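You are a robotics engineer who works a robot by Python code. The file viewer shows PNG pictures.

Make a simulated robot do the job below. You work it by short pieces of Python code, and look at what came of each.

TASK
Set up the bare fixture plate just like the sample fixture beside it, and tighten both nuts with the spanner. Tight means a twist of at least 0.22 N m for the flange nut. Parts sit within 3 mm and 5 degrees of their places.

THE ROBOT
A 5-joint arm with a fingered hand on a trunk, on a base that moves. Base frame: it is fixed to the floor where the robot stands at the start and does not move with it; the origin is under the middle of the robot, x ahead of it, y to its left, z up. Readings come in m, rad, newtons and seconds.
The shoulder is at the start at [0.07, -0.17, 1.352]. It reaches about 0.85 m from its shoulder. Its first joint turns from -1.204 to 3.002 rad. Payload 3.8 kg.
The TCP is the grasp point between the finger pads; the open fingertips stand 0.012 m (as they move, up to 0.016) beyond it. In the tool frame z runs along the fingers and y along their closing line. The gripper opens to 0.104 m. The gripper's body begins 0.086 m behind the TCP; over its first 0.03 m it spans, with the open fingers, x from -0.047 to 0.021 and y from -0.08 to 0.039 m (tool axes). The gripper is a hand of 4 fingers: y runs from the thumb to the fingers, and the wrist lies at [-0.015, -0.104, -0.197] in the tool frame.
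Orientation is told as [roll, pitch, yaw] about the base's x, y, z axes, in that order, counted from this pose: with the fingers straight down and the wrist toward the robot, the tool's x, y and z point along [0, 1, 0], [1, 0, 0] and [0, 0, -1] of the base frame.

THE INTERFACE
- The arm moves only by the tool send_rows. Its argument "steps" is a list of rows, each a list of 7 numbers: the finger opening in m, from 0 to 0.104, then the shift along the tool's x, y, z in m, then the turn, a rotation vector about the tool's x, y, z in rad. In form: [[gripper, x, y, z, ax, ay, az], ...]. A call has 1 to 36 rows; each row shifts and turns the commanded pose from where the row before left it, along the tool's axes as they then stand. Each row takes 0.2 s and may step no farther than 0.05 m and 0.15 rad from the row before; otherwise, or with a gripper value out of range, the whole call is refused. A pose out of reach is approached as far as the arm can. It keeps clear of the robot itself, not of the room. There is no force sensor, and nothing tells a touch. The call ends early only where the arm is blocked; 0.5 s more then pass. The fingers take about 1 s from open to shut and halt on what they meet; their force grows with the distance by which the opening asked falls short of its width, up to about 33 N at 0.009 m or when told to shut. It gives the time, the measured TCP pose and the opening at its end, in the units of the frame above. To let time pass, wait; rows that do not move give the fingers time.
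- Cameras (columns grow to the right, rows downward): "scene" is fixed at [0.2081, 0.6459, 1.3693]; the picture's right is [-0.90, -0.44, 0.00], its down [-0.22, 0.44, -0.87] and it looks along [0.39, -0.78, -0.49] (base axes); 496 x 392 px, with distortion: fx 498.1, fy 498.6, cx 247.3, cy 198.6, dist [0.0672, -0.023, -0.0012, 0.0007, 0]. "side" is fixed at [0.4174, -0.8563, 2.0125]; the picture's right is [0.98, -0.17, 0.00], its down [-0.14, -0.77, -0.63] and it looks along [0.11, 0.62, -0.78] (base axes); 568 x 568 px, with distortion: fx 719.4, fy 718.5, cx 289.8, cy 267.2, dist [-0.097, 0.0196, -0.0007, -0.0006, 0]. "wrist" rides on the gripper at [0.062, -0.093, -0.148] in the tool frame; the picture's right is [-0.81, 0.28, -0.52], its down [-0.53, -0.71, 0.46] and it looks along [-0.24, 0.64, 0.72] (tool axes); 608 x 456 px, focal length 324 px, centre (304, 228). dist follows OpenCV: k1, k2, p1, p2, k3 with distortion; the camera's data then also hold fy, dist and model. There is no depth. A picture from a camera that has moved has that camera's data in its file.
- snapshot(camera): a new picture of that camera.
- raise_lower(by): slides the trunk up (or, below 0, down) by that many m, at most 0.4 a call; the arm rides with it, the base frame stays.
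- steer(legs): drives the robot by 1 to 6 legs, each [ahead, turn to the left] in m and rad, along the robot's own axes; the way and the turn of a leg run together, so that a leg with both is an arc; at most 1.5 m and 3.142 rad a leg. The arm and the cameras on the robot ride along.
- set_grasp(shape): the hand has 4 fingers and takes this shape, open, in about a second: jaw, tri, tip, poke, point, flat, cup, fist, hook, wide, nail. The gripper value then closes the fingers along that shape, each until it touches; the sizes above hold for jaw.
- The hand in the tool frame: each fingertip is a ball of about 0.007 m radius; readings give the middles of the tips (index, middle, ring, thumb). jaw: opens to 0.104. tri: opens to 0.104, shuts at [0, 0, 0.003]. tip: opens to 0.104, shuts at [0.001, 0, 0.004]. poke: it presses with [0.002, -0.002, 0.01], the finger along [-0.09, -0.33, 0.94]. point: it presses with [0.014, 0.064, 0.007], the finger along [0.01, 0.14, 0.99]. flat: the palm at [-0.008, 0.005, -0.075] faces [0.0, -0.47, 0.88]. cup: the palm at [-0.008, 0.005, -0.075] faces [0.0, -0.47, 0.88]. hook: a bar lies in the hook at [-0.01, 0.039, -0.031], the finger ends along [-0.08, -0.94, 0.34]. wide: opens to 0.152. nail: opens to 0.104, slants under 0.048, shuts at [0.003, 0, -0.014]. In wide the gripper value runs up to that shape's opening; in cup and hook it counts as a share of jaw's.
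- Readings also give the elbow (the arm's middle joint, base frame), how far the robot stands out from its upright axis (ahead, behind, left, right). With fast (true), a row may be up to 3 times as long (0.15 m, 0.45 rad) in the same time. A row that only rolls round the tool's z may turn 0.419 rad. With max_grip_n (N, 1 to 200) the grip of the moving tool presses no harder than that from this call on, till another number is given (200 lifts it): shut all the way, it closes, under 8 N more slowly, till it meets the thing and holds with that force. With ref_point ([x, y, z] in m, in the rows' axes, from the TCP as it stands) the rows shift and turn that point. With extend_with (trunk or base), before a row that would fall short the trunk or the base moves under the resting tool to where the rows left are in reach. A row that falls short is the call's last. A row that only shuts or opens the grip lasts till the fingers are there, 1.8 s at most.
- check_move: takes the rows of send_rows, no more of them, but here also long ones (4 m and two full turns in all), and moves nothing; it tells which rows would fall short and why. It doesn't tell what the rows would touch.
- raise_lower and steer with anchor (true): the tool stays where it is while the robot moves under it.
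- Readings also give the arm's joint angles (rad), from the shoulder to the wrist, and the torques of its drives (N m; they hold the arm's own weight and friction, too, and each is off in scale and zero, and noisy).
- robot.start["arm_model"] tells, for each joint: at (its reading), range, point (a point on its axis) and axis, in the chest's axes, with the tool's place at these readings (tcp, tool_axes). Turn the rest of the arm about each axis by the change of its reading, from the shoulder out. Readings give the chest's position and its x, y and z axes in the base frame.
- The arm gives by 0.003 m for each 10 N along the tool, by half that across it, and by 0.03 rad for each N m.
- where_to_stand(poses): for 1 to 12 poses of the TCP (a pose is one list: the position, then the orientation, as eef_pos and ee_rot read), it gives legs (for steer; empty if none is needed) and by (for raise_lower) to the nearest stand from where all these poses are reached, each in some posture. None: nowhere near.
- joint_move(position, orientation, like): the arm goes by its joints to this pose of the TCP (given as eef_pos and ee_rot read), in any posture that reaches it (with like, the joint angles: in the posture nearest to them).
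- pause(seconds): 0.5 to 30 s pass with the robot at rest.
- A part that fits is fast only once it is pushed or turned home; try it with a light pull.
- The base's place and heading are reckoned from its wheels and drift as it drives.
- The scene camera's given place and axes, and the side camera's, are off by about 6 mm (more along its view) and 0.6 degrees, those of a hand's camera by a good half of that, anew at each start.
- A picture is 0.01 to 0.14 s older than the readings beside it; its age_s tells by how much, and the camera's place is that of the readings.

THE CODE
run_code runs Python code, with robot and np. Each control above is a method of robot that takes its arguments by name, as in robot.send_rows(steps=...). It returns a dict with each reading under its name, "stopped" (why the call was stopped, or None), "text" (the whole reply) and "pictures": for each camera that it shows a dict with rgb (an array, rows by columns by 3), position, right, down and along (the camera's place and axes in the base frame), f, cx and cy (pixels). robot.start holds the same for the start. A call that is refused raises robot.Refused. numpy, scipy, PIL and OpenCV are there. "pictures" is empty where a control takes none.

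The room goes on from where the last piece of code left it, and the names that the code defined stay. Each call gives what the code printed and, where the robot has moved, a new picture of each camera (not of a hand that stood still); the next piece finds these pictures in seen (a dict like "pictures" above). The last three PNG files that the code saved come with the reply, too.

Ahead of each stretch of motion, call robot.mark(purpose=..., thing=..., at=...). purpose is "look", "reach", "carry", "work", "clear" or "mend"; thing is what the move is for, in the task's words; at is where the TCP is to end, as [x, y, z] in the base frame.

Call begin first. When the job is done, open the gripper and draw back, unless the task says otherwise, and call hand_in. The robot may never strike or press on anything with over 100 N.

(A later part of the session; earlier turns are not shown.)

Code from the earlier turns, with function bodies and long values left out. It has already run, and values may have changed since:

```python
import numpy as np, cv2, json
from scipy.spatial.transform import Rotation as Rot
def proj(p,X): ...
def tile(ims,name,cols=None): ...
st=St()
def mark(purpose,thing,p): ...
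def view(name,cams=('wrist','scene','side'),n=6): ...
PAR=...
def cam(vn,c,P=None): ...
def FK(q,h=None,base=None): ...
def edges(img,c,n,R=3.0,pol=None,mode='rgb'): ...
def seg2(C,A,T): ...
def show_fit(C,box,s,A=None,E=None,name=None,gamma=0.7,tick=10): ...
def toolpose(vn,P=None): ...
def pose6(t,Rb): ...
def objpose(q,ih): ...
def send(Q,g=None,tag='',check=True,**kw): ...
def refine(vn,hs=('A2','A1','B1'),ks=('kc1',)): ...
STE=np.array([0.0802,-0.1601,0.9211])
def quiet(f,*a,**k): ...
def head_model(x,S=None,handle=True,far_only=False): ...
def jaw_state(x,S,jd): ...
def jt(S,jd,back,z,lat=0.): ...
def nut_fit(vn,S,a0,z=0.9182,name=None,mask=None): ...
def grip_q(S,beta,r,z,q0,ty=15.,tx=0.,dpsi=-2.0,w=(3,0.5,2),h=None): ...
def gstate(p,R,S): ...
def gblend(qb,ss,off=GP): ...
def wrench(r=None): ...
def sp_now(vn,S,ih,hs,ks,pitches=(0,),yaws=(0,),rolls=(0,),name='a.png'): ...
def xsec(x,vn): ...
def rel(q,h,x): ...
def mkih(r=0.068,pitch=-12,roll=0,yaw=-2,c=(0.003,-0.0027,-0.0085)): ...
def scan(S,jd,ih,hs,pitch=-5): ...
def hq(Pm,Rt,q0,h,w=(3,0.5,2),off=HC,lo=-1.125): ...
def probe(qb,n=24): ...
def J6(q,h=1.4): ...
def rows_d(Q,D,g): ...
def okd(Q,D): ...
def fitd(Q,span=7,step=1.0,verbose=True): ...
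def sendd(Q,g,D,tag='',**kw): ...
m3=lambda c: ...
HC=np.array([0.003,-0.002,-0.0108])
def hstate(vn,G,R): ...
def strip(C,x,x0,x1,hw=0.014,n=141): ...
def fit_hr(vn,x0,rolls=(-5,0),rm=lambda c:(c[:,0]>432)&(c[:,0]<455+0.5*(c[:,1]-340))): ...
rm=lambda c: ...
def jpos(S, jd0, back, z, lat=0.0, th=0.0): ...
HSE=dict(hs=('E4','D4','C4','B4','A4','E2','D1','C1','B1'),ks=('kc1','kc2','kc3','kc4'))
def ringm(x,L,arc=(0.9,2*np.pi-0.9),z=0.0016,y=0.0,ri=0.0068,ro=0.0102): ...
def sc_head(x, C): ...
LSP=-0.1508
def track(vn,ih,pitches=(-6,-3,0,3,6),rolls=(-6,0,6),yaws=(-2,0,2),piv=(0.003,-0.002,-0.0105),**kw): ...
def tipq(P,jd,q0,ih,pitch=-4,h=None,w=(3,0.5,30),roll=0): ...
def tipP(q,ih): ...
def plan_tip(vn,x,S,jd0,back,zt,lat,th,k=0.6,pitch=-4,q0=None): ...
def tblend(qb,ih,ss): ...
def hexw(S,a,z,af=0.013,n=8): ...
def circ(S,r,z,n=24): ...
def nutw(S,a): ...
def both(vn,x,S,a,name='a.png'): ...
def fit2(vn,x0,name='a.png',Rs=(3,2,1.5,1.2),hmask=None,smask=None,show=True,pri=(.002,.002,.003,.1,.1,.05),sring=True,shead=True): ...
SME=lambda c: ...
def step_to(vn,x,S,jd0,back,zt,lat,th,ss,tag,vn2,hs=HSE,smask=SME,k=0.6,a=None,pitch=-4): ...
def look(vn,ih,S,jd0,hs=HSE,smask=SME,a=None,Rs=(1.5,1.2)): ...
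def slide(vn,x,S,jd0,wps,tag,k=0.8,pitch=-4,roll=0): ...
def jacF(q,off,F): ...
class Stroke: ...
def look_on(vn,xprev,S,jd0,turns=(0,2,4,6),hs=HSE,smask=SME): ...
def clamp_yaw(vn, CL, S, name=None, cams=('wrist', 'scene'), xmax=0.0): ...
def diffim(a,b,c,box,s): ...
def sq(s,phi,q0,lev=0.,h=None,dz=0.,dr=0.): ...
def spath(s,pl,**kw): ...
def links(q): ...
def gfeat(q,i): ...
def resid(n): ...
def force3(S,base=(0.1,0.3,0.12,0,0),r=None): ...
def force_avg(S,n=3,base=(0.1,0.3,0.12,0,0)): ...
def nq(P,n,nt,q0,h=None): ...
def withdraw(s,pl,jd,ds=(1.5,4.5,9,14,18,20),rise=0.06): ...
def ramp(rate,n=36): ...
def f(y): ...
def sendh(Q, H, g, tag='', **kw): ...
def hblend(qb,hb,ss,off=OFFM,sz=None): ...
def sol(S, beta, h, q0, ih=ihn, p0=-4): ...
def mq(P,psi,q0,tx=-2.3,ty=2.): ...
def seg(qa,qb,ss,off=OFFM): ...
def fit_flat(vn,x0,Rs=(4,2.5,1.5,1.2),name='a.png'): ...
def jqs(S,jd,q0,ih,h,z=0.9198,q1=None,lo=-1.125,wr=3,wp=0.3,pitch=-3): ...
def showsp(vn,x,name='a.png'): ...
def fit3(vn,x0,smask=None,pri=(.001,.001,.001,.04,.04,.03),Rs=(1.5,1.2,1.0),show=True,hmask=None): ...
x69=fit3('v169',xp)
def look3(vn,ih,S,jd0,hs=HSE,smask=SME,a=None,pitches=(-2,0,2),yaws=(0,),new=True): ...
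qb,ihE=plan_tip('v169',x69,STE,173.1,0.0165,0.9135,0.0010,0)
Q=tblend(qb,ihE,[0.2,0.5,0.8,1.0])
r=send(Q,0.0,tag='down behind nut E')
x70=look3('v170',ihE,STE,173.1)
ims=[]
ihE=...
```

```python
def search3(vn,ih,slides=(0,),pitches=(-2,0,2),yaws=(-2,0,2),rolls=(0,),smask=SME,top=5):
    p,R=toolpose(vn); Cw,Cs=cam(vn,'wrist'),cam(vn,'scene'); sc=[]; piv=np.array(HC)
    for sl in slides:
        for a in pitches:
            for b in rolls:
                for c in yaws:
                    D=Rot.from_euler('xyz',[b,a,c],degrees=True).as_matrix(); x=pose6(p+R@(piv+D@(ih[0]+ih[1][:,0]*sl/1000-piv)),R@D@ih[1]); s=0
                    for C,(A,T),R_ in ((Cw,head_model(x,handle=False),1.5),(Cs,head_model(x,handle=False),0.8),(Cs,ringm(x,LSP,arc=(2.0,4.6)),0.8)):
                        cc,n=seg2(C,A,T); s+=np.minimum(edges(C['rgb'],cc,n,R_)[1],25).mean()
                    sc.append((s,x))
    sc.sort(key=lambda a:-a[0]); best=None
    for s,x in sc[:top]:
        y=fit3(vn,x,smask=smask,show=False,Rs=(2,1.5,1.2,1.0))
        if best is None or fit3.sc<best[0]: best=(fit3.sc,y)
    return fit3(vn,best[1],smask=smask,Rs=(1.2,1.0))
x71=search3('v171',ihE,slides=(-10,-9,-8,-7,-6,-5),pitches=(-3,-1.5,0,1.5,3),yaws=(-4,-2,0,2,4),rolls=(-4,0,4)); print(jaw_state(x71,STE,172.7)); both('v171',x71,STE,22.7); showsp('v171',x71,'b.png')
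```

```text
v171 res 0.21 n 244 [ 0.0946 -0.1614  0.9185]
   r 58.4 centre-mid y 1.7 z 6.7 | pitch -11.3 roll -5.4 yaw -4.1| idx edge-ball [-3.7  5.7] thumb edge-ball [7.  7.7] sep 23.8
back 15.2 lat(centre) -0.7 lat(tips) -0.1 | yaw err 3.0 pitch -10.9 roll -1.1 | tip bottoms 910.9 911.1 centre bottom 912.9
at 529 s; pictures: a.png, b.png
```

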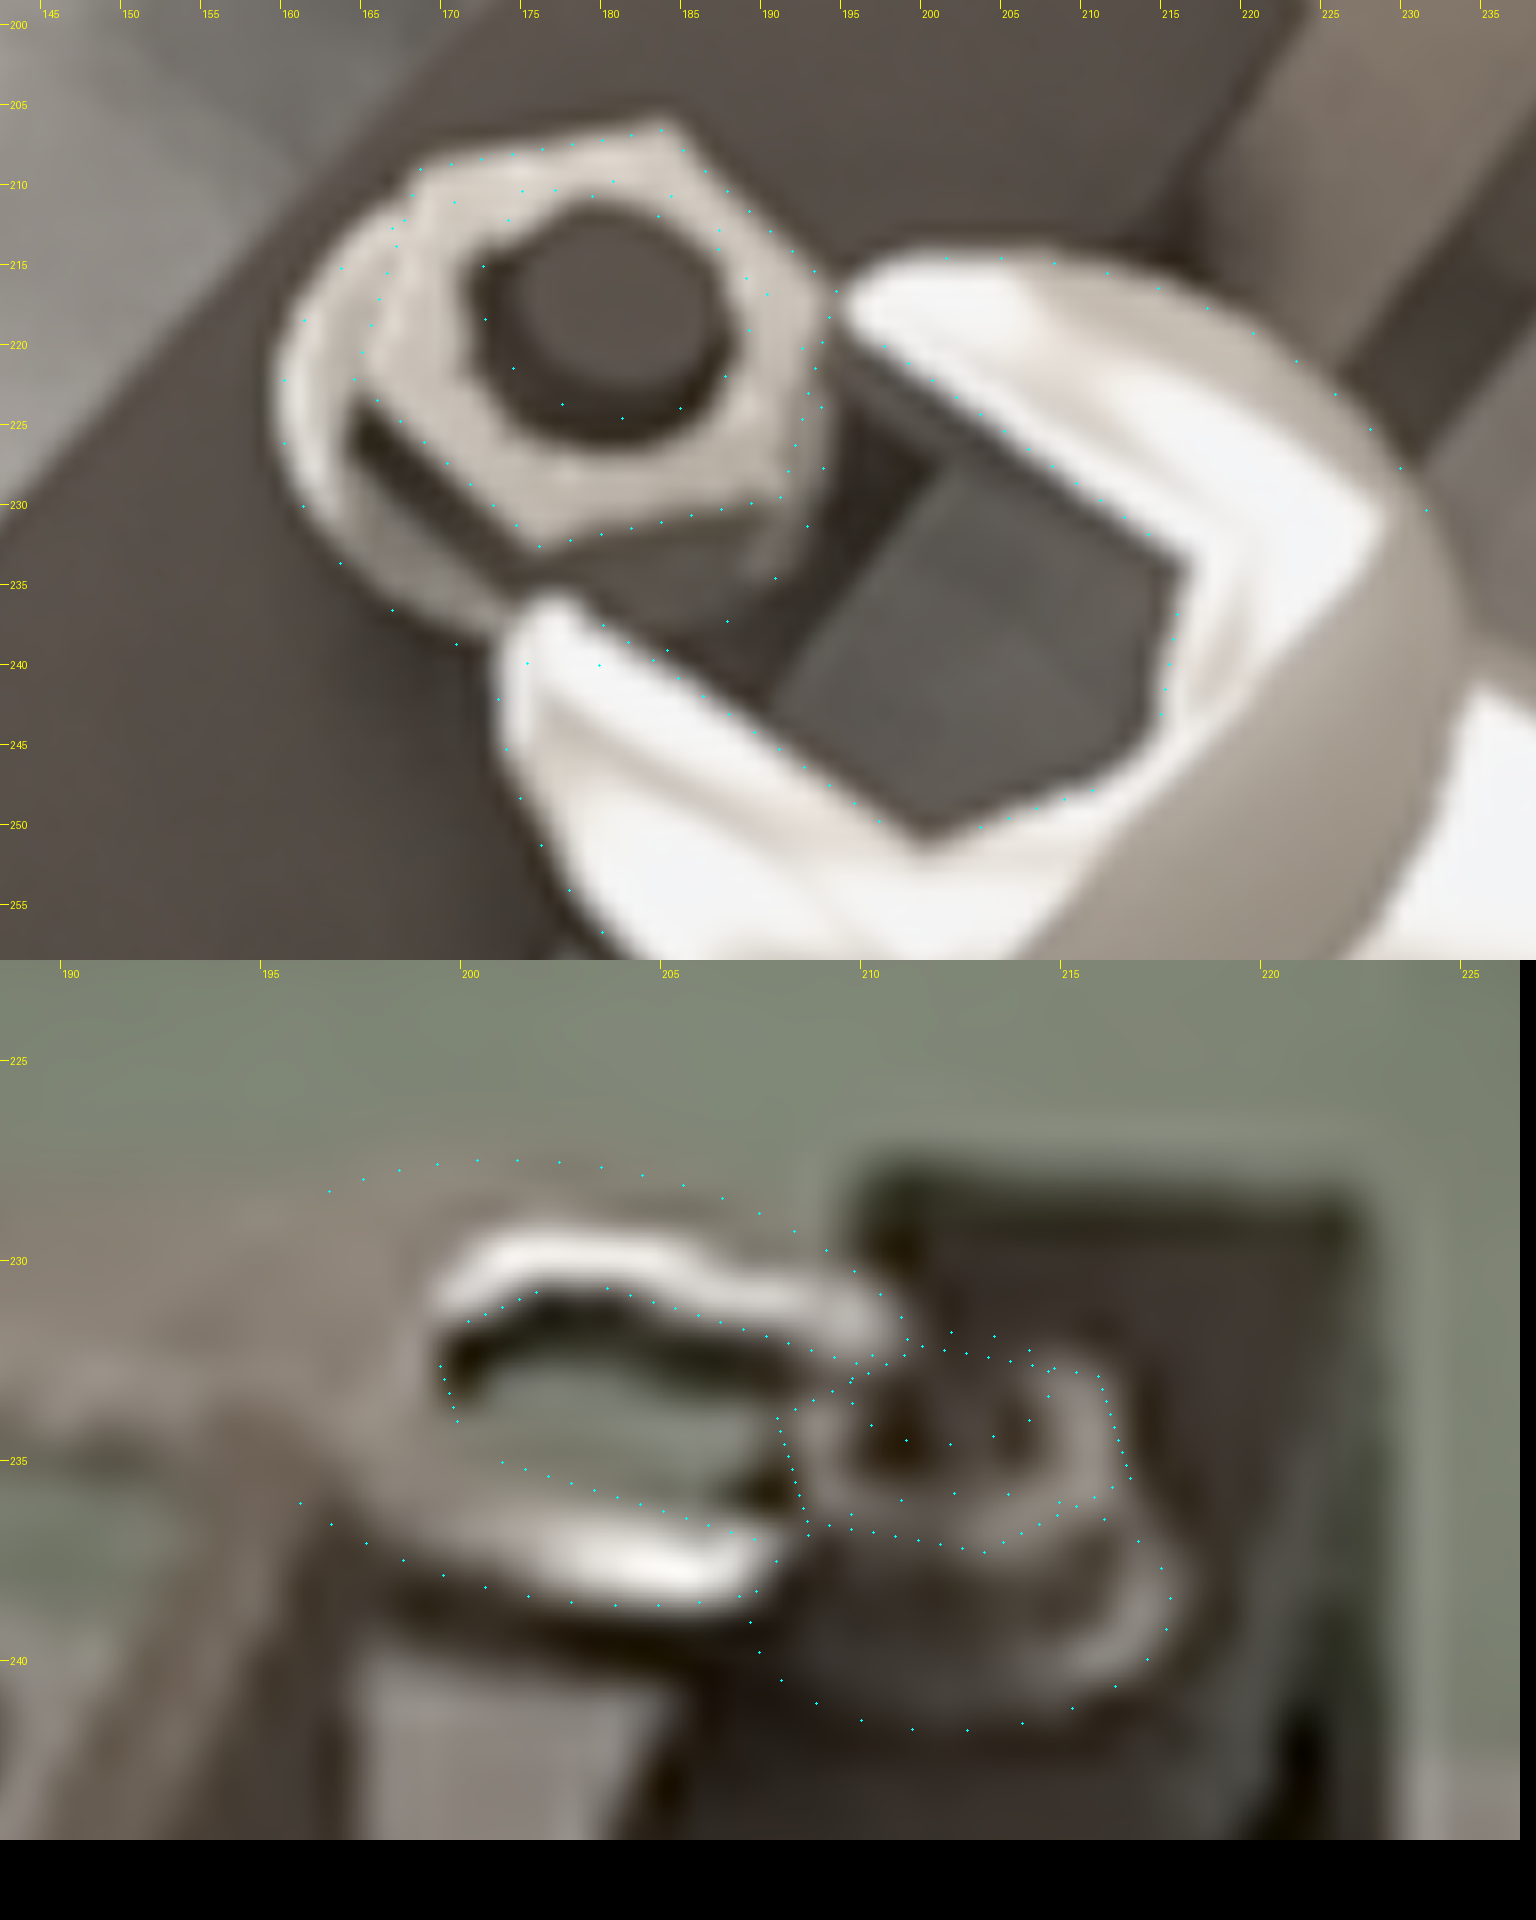

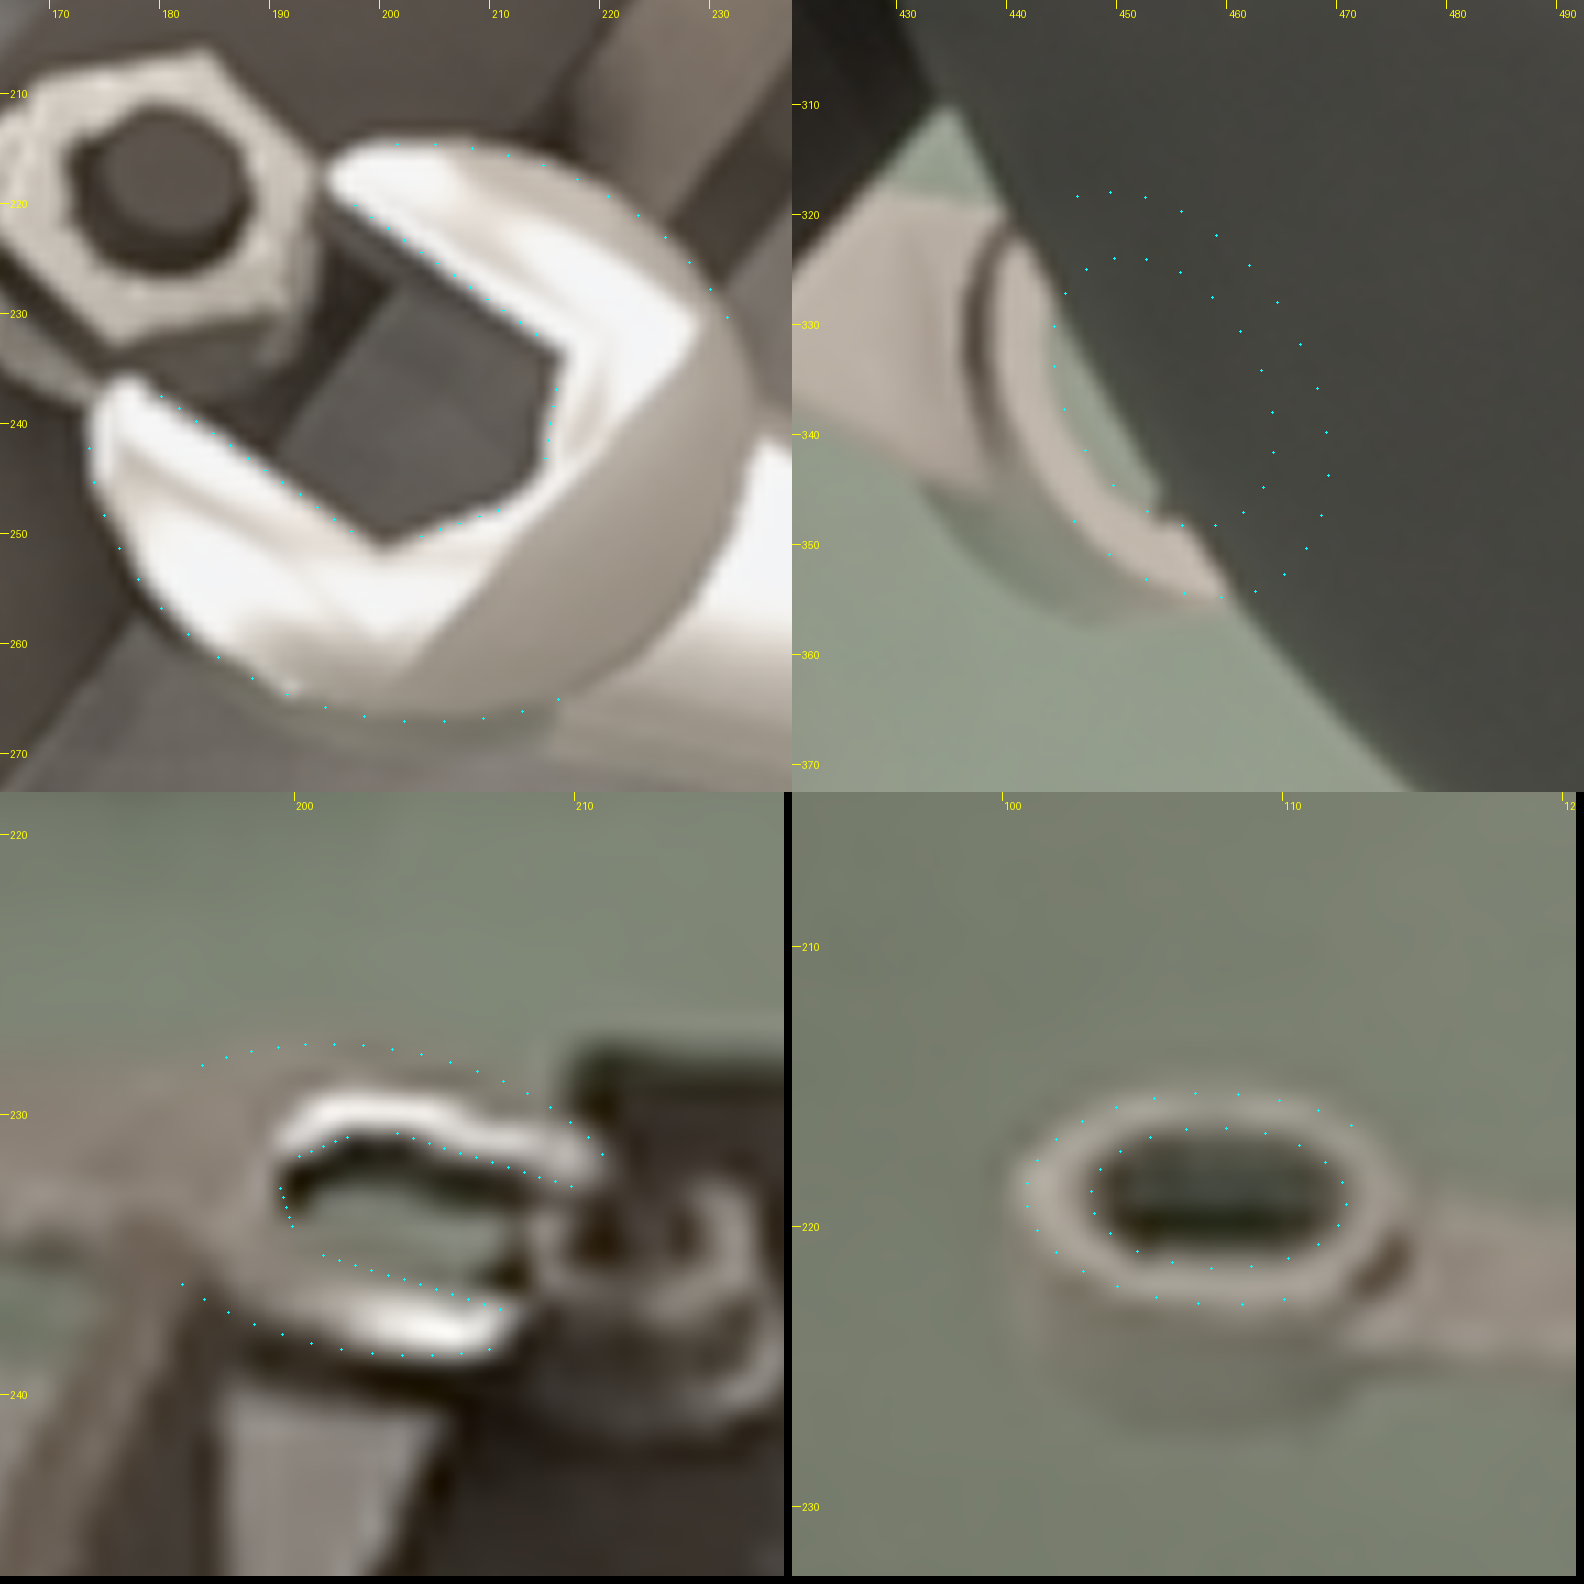

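```python
mark('mend','spanner onto the flange nut at E3',FK(st.q)[0]+[0.002,0,0.003])
ihE=slide('v171',x71,STE,172.7,[(16.8,911.6,0.0,2),(17.4,913.6,0.2,0.8),(17.2,915.0,0.3,0)],'tips over the flange',k=0.5)
x72=look3('v172',ihE,STE,172.7,a=22.7,pitches=(-3,-1.5,0,1.5,3),yaws=(-1.5,0,1.5))
```

```text
back 16.3 lat(centre) -0.3 lat(tips) 0.0 | yaw err 2.0 pitch -10.0 roll 0.0 | tip bottoms 911.6 911.6 centre bottom 913.4
    back 17.0 lat(centre) 0.1 lat(tips) 0.2 | yaw err 0.8 pitch -9.3 roll 0.0 | tip bottoms 913.6 913.6 centre bottom 915.2
    back 16.8 lat(centre) 0.3 lat(tips) 0.3 | yaw err -0.0 pitch -8.7 roll 0.0 | tip bottoms 915.0 915.0 centre bottom 916.5
[tips over the flange] t=530.1 stop=None eef=[0.6143, 0.1255, 0.9201] open=0.0067 dq=[-0.0003 -0.0033  0.0063 -0.0074 -0.0051] chest=[0.0155, 0.0049, 1.3592] odo=[0.0198, 0.0046, 1.198]
   reached-planned mm [-1.6 -0.2 -1.3]
[0.0029, 0.0103, -0.0121] [0.0028, -0.0131, -0.0145] 0.0067 [ 6.72  6.8  -2.34  0.39  0.05]
D [ 0.0003 -0.0002  0.0003  0.0007 -0.0026 -0.0004]
rigid : back 14.9 lat(centre) 1.1 lat(tips) 1.1 | yaw err 0.0 pitch -8.9 roll -0.1 | tip bottoms 913.7 913.7 centre bottom 915.3
v172 res 0.22 n 246 [ 0.094  -0.162   0.9198]
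   r 58.7 centre-mid y 1.4 z 5.7 | pitch -12.4 roll -5.7 yaw -2.5| idx edge-ball [-3.8  3.8] thumb edge-ball [6.5 7.5] sep 23.5
fitted: back 14.7 lat(centre) 0.1 lat(tips) -0.2 | yaw err -1.5 pitch -10.2 roll -0.6 | tip bottoms 912.3 912.5 centre bottom 914.2
at 530 s; pictures: scene, wrist, side, a.png
```

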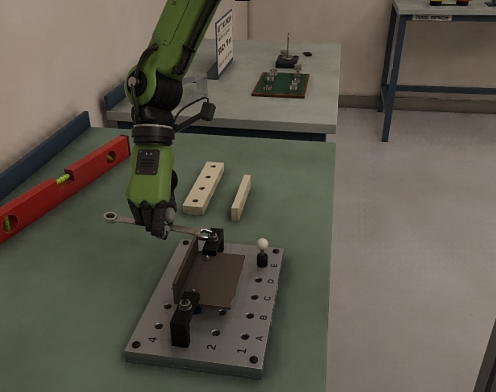

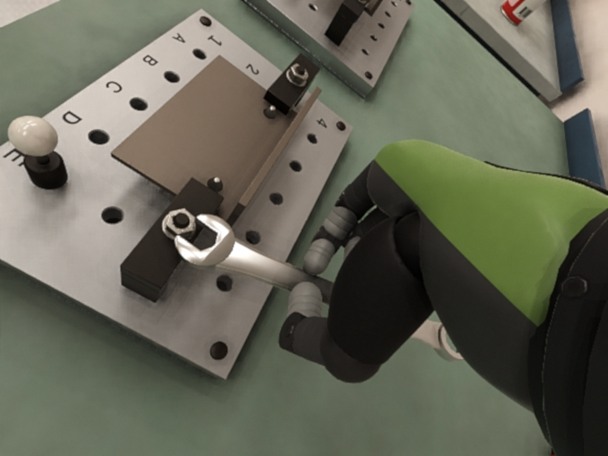

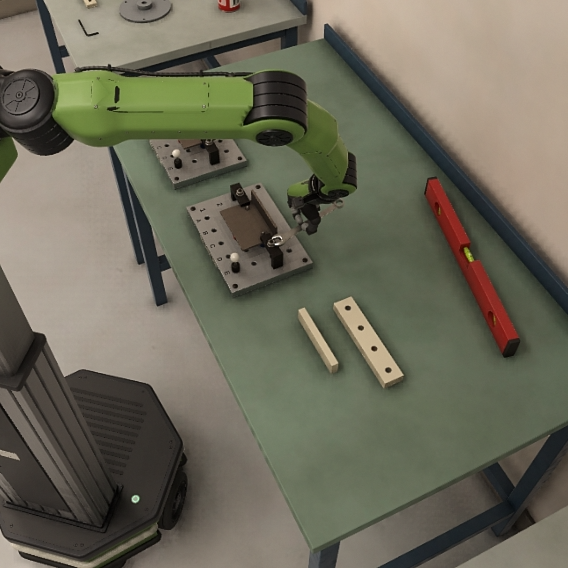

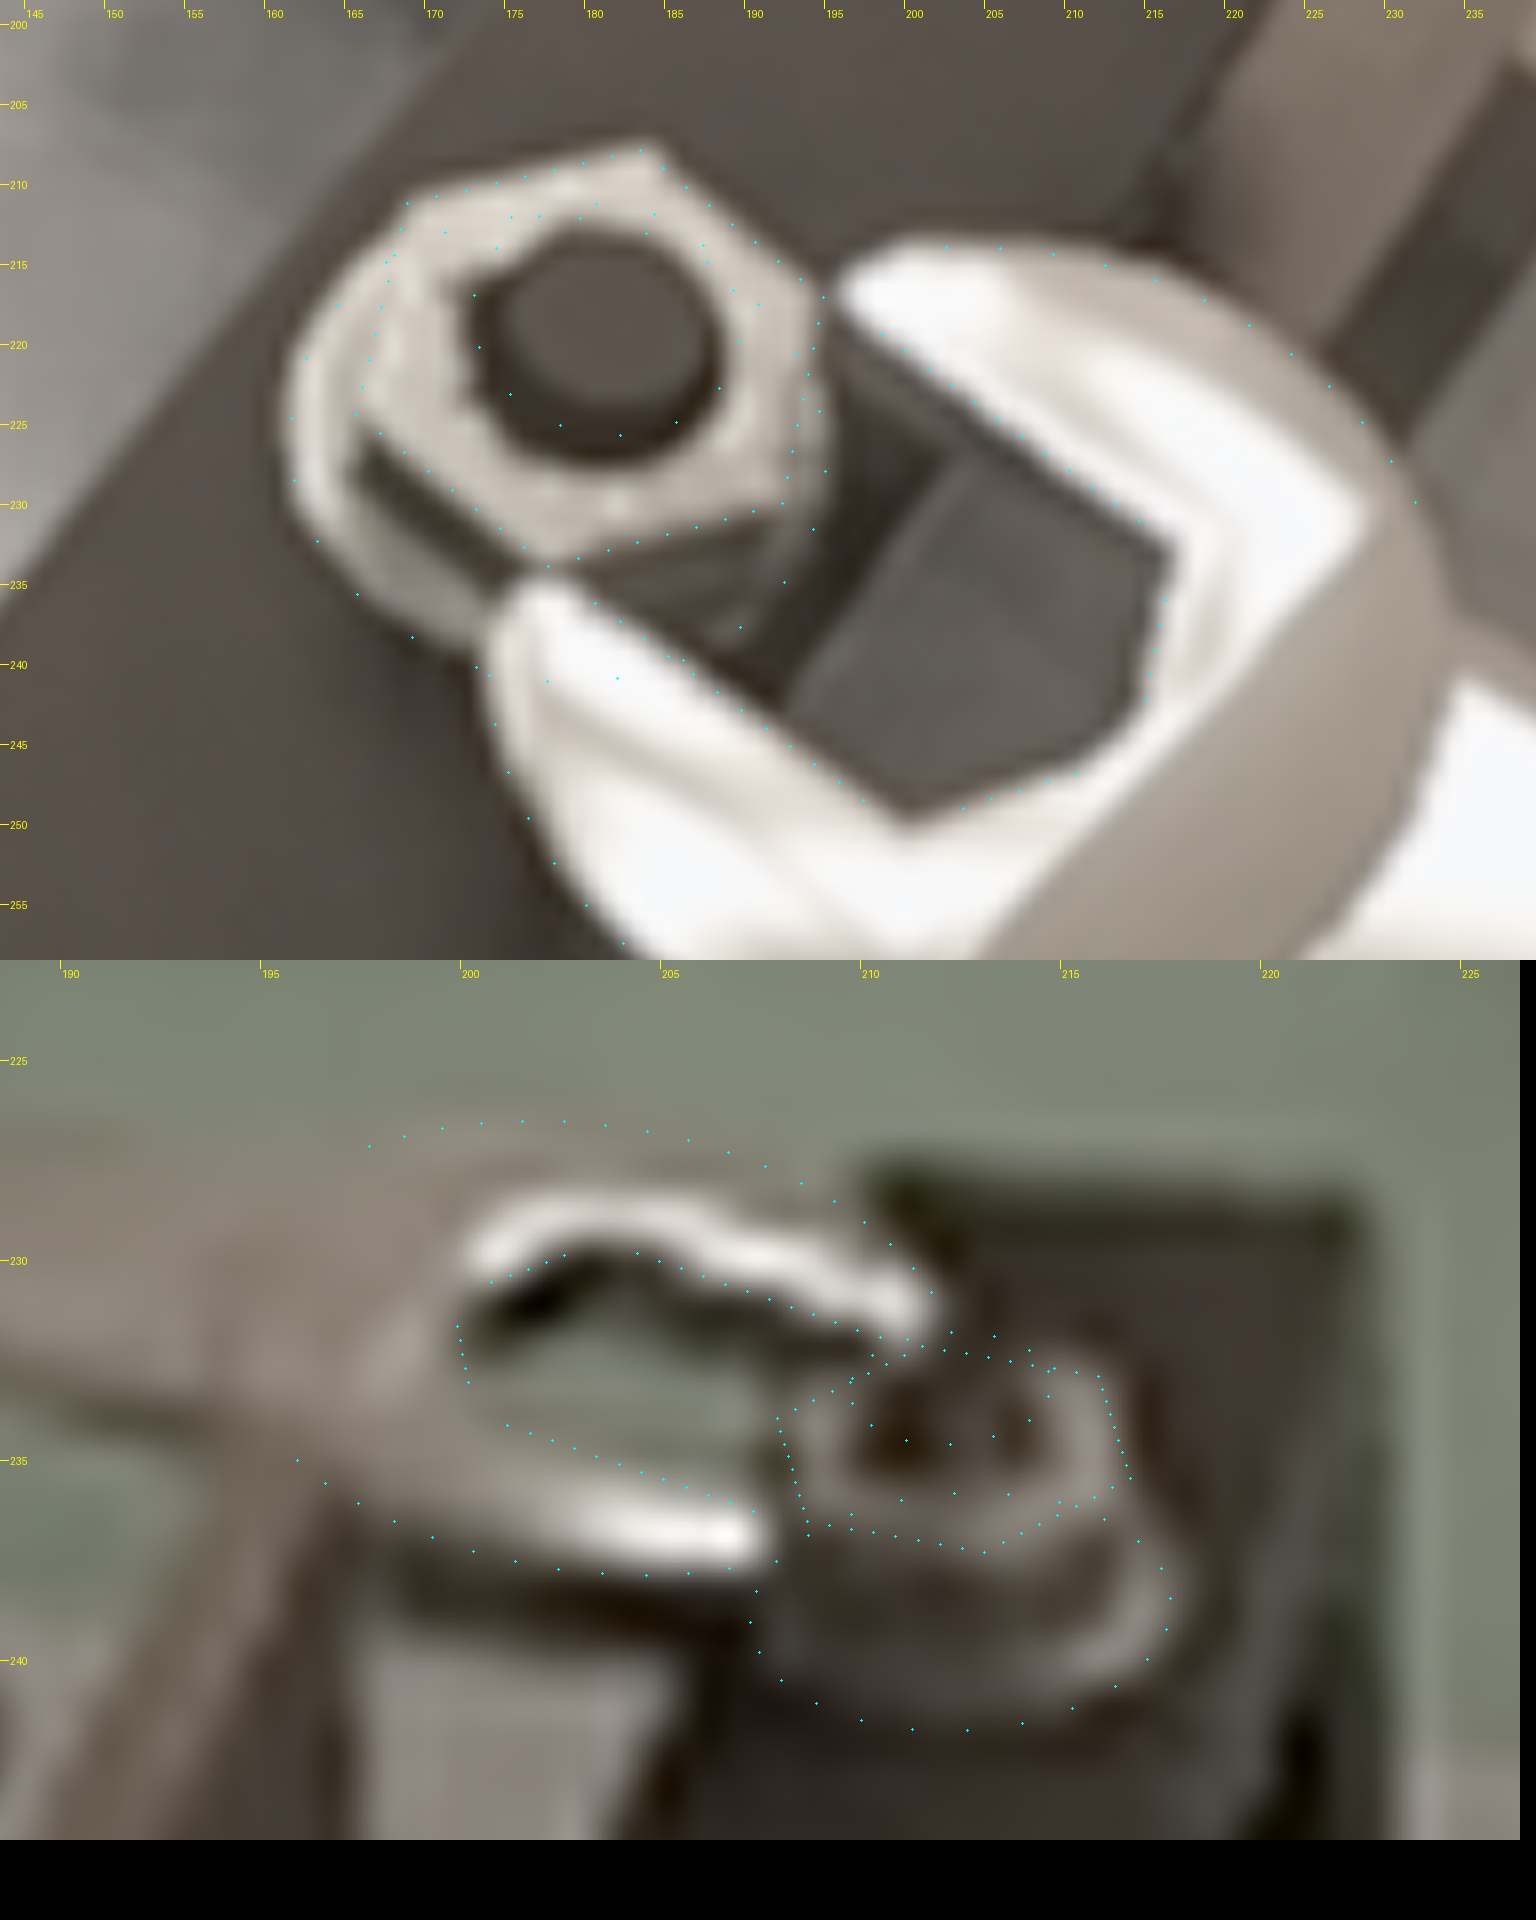

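```python
ihE=slide('v172',x72,STE,172.7,[(15.3,913.8,0.0,-1),(15.0,914.8,0.1,-0.5),(13.0,914.8,0.15,0),(11,914.6,0.15,0),(9.0,914.4,0.1,0)],'slide on E (2nd)',k=0.85)
x73=look3('v173',ihE,STE,172.7,a=22.7,pitches=(-3,-1.5,0,1.5,3),yaws=(-1.5,0,1.5))
```

```text
back 14.9 lat(centre) 0.2 lat(tips) -0.0 | yaw err -1.0 pitch -9.7 roll 0.0 | tip bottoms 913.8 913.8 centre bottom 915.5
    back 14.6 lat(centre) 0.2 lat(tips) 0.1 | yaw err -0.5 pitch -9.5 roll 0.0 | tip bottoms 914.8 914.8 centre bottom 916.5
    back 12.6 lat(centre) 0.1 lat(tips) 0.1 | yaw err -0.0 pitch -9.3 roll 0.0 | tip bottoms 914.8 914.8 centre bottom 916.4
    back 10.6 lat(centre) 0.1 lat(tips) 0.1 | yaw err -0.0 pitch -9.0 roll 0.0 | tip bottoms 914.6 914.6 centre bottom 916.2
    back 8.6 lat(centre) 0.1 lat(tips) 0.1 | yaw err -0.0 pitch -8.8 roll 0.0 | tip bottoms 914.4 914.4 centre bottom 916.0
[slide on E (2nd)] t=531.4 stop=None eef=[0.6091, 0.1249, 0.9201] open=0.0067 dq=[-0.0018 -0.0013 -0.0009 -0.0013 -0.0004] chest=[0.0155, 0.0048, 1.3592] odo=[0.0198, 0.0046, 1.198]
   reached-planned mm [-0.1 -1.2 -0.7]
[0.0029, 0.0103, -0.0121] [0.0028, -0.0131, -0.0145] 0.0067 [ 6.33  6.51 -1.83  0.29  0.08]
D [-0.0002  0.0003  0.0006  0.0027 -0.0007  0.0002]
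rigid : back 9.4 lat(centre) 0.4 lat(tips) 0.4 | yaw err -0.1 pitch -8.8 roll -0.0 | tip bottoms 915.4 915.4 centre bottom 916.9
v173 res 0.21 n 251 [ 0.0887 -0.1611  0.9236]
   r 58.7 centre-mid y 1.3 z 5.5 | pitch -11.5 roll -6.8 yaw -2.0| idx edge-ball [-3.9  3.5] thumb edge-ball [6.4 7.5] sep 23.5
fitted: back 9.1 lat(centre) -0.1 lat(tips) -0.2 | yaw err -0.7 pitch -7.7 roll -0.9 | tip bottoms 916.5 916.7 centre bottom 918.0
at 531 s; pictures: scene, wrist, side, a.png
```

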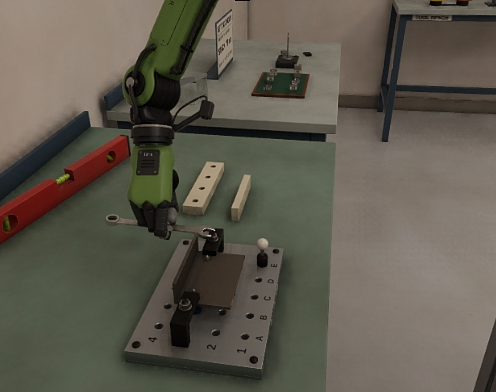

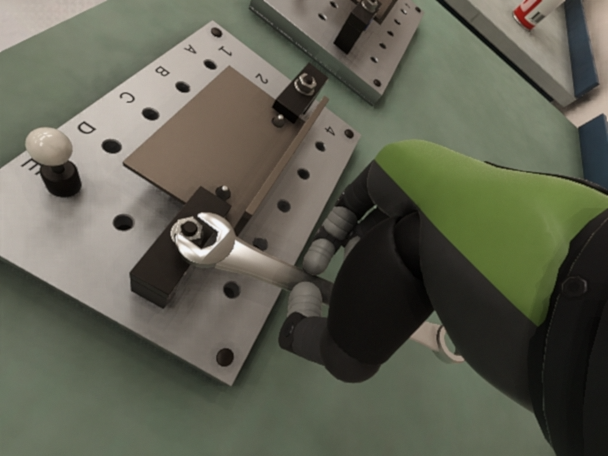

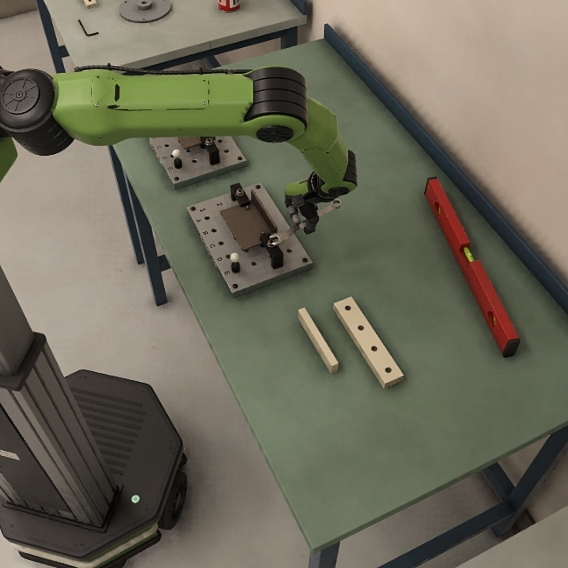

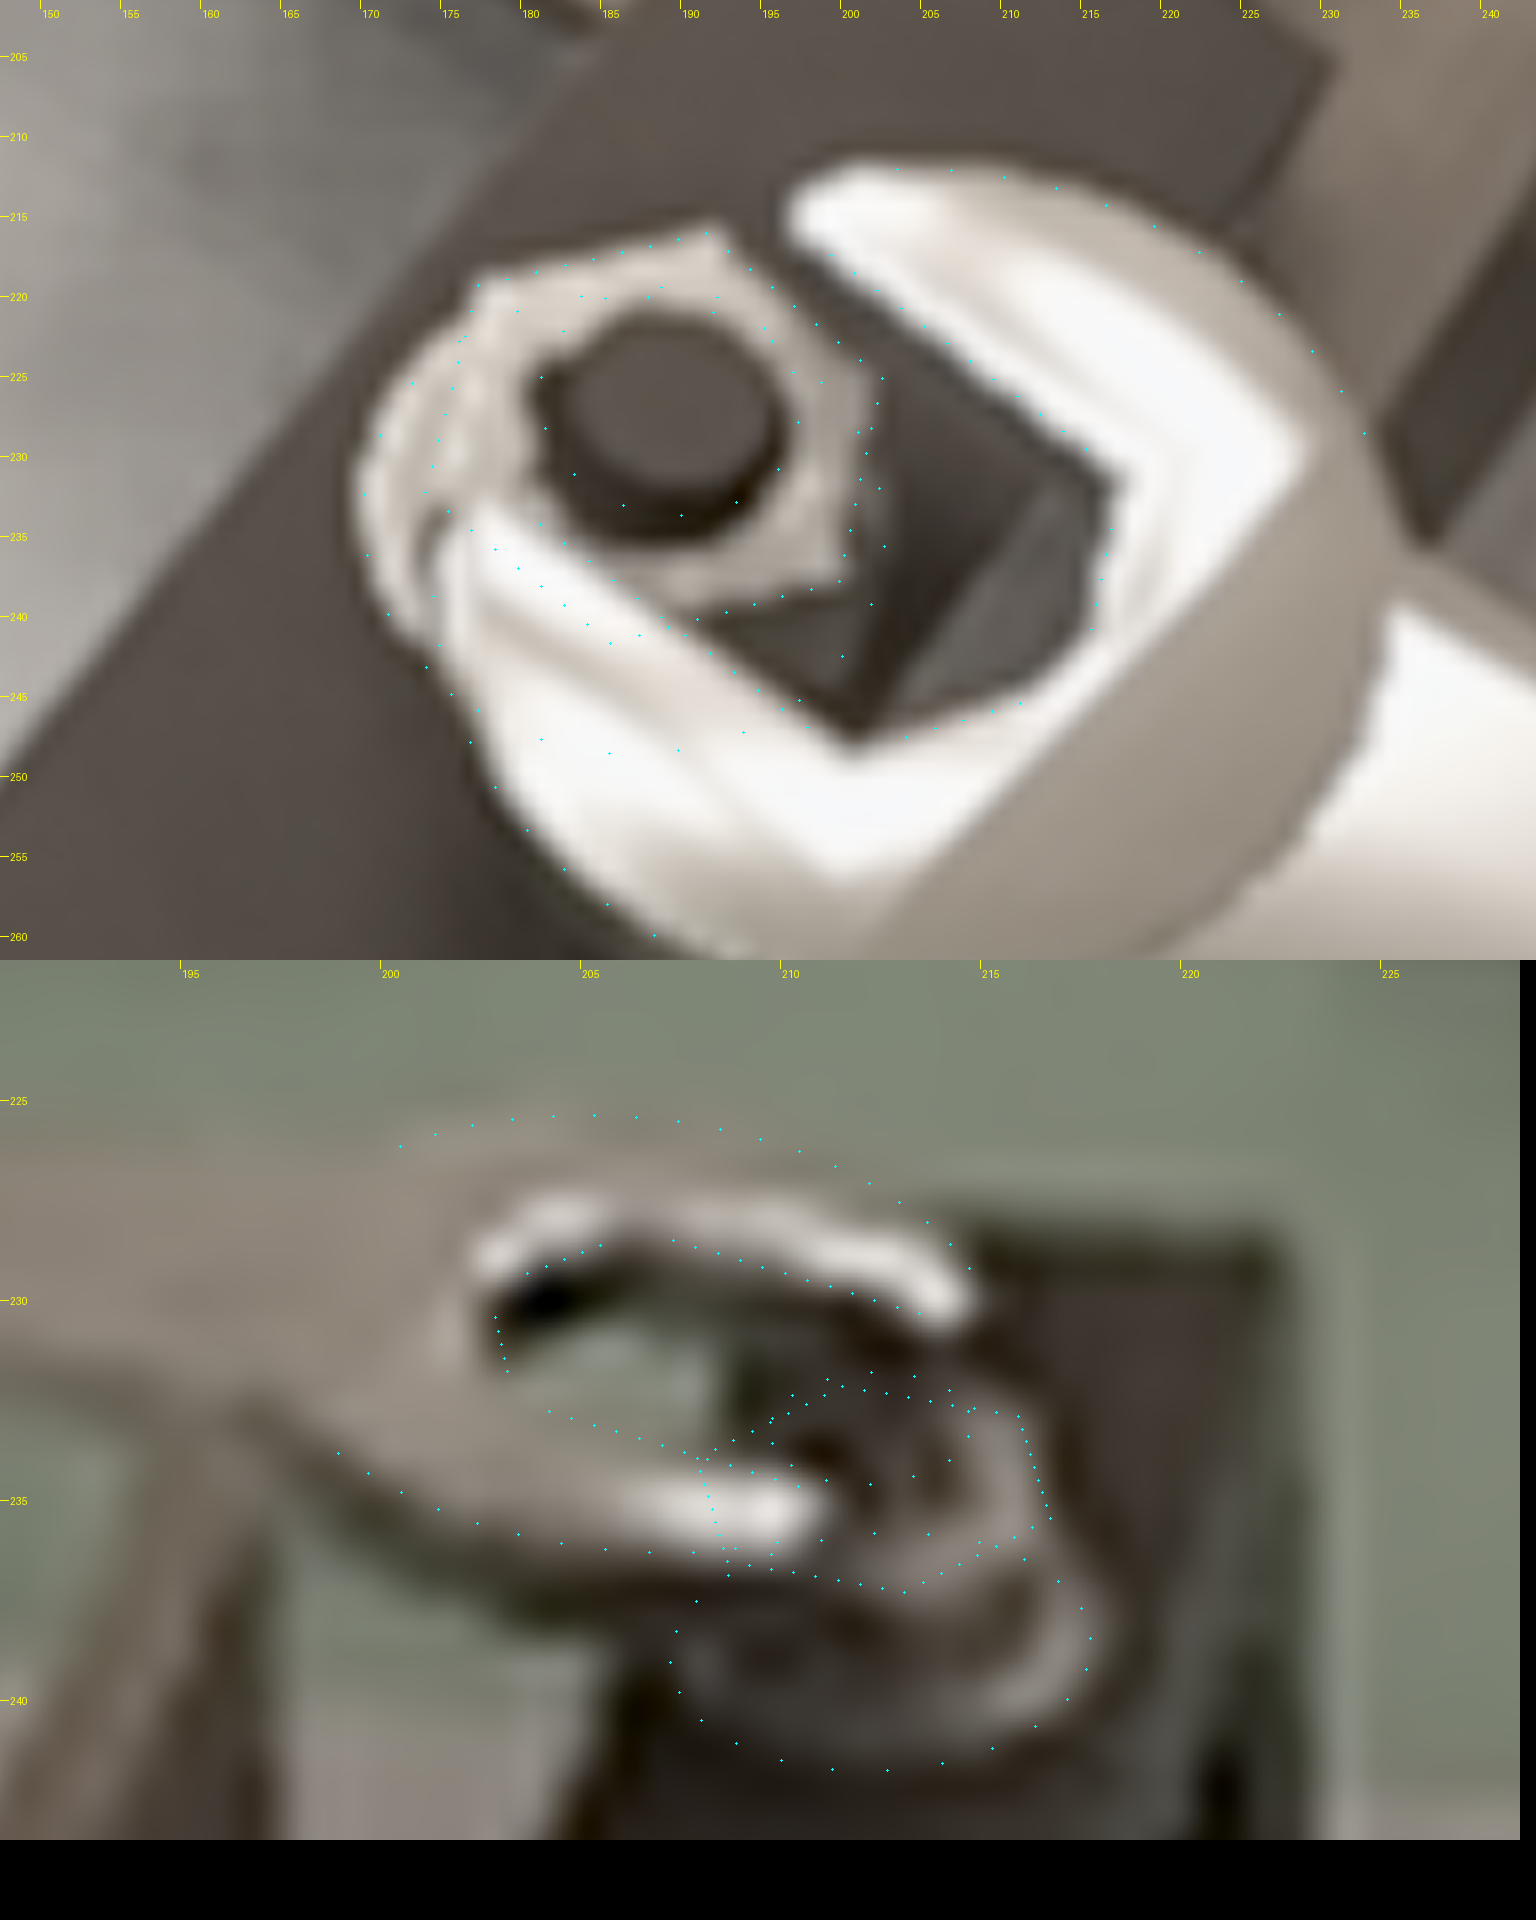

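```python
mark('work','spanner onto the flange nut at E3',FK(st.q)[0]+[-0.008,0.001,-0.004])
ihE=slide('v173',x73,STE,172.7,[(9.2,915.0,0.0,-0.3),(8.2,913.6,0.0,0),(6,913.0,0.0,0),(3.5,912.7,0.0,0),(1.5,912.3,0,0),(0.9,911.9,0,0)],'home on E (2nd)',k=1)
x74=look3('v174',ihE,STE,172.7,a=22.7,pitches=(-3,-1.5,0,1.5,3),yaws=(-1.5,0,1.5))
```

```text
back 8.9 lat(centre) 0.1 lat(tips) 0.0 | yaw err -0.3 pitch -7.9 roll -0.2 | tip bottoms 915.0 915.0 centre bottom 916.4
    back 7.9 lat(centre) 0.0 lat(tips) 0.0 | yaw err -0.0 pitch -8.2 roll -0.2 | tip bottoms 913.6 913.6 centre bottom 915.1
    back 5.7 lat(centre) 0.0 lat(tips) 0.0 | yaw err -0.0 pitch -8.0 roll -0.3 | tip bottoms 913.0 913.0 centre bottom 914.4
    back 3.2 lat(centre) 0.0 lat(tips) 0.0 | yaw err -0.0 pitch -7.8 roll -0.4 | tip bottoms 912.6 912.8 centre bottom 914.1
    back 1.2 lat(centre) 0.0 lat(tips) 0.0 | yaw err -0.0 pitch -7.6 roll -0.5 | tip bottoms 912.2 912.4 centre bottom 913.6
    back 0.6 lat(centre) 0.0 lat(tips) 0.0 | yaw err -0.0 pitch -7.6 roll -0.5 | tip bottoms 911.8 912.0 centre bottom 913.3
[home on E (2nd)] t=533.0 stop=None eef=[0.5993, 0.1232, 0.9159] open=0.0073 dq=[ 0.0009 -0.0082  0.0024 -0.0054 -0.007 ] chest=[0.0157, 0.0051, 1.3596] odo=[0.0198, 0.0046, 1.198]
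   reached-planned mm [-0.7 -1.7 -1. ]
[0.0029, 0.0103, -0.0121] [0.0029, -0.0141, -0.0147] 0.0073 [ 5.8   5.94 -1.47  0.67  0.05]
D [ 0.0009  0.0004  0.0008  0.002  -0.0026 -0.0001]
rigid : back 1.1 lat(centre) 0.3 lat(tips) 0.3 | yaw err -0.2 pitch -7.9 roll -0.8 | tip bottoms 911.4 911.5 centre bottom 912.9
v174 res 0.16 n 255 [ 0.0809 -0.1606  0.9211]
   r 58.3 centre-mid y 1.7 z 5.1 | pitch -9.4 roll -12.5 yaw -2.1| idx edge-ball [-4.   2.4] thumb edge-ball [7.5 7.9] sep 24.5
fitted: back 1.0 lat(centre) -0.0 lat(tips) -0.1 | yaw err -0.3 pitch -4.4 roll -5.9 | tip bottoms 914.0 915.4 centre bottom 915.5
at 533 s; pictures: scene, wrist, side, a.png
```

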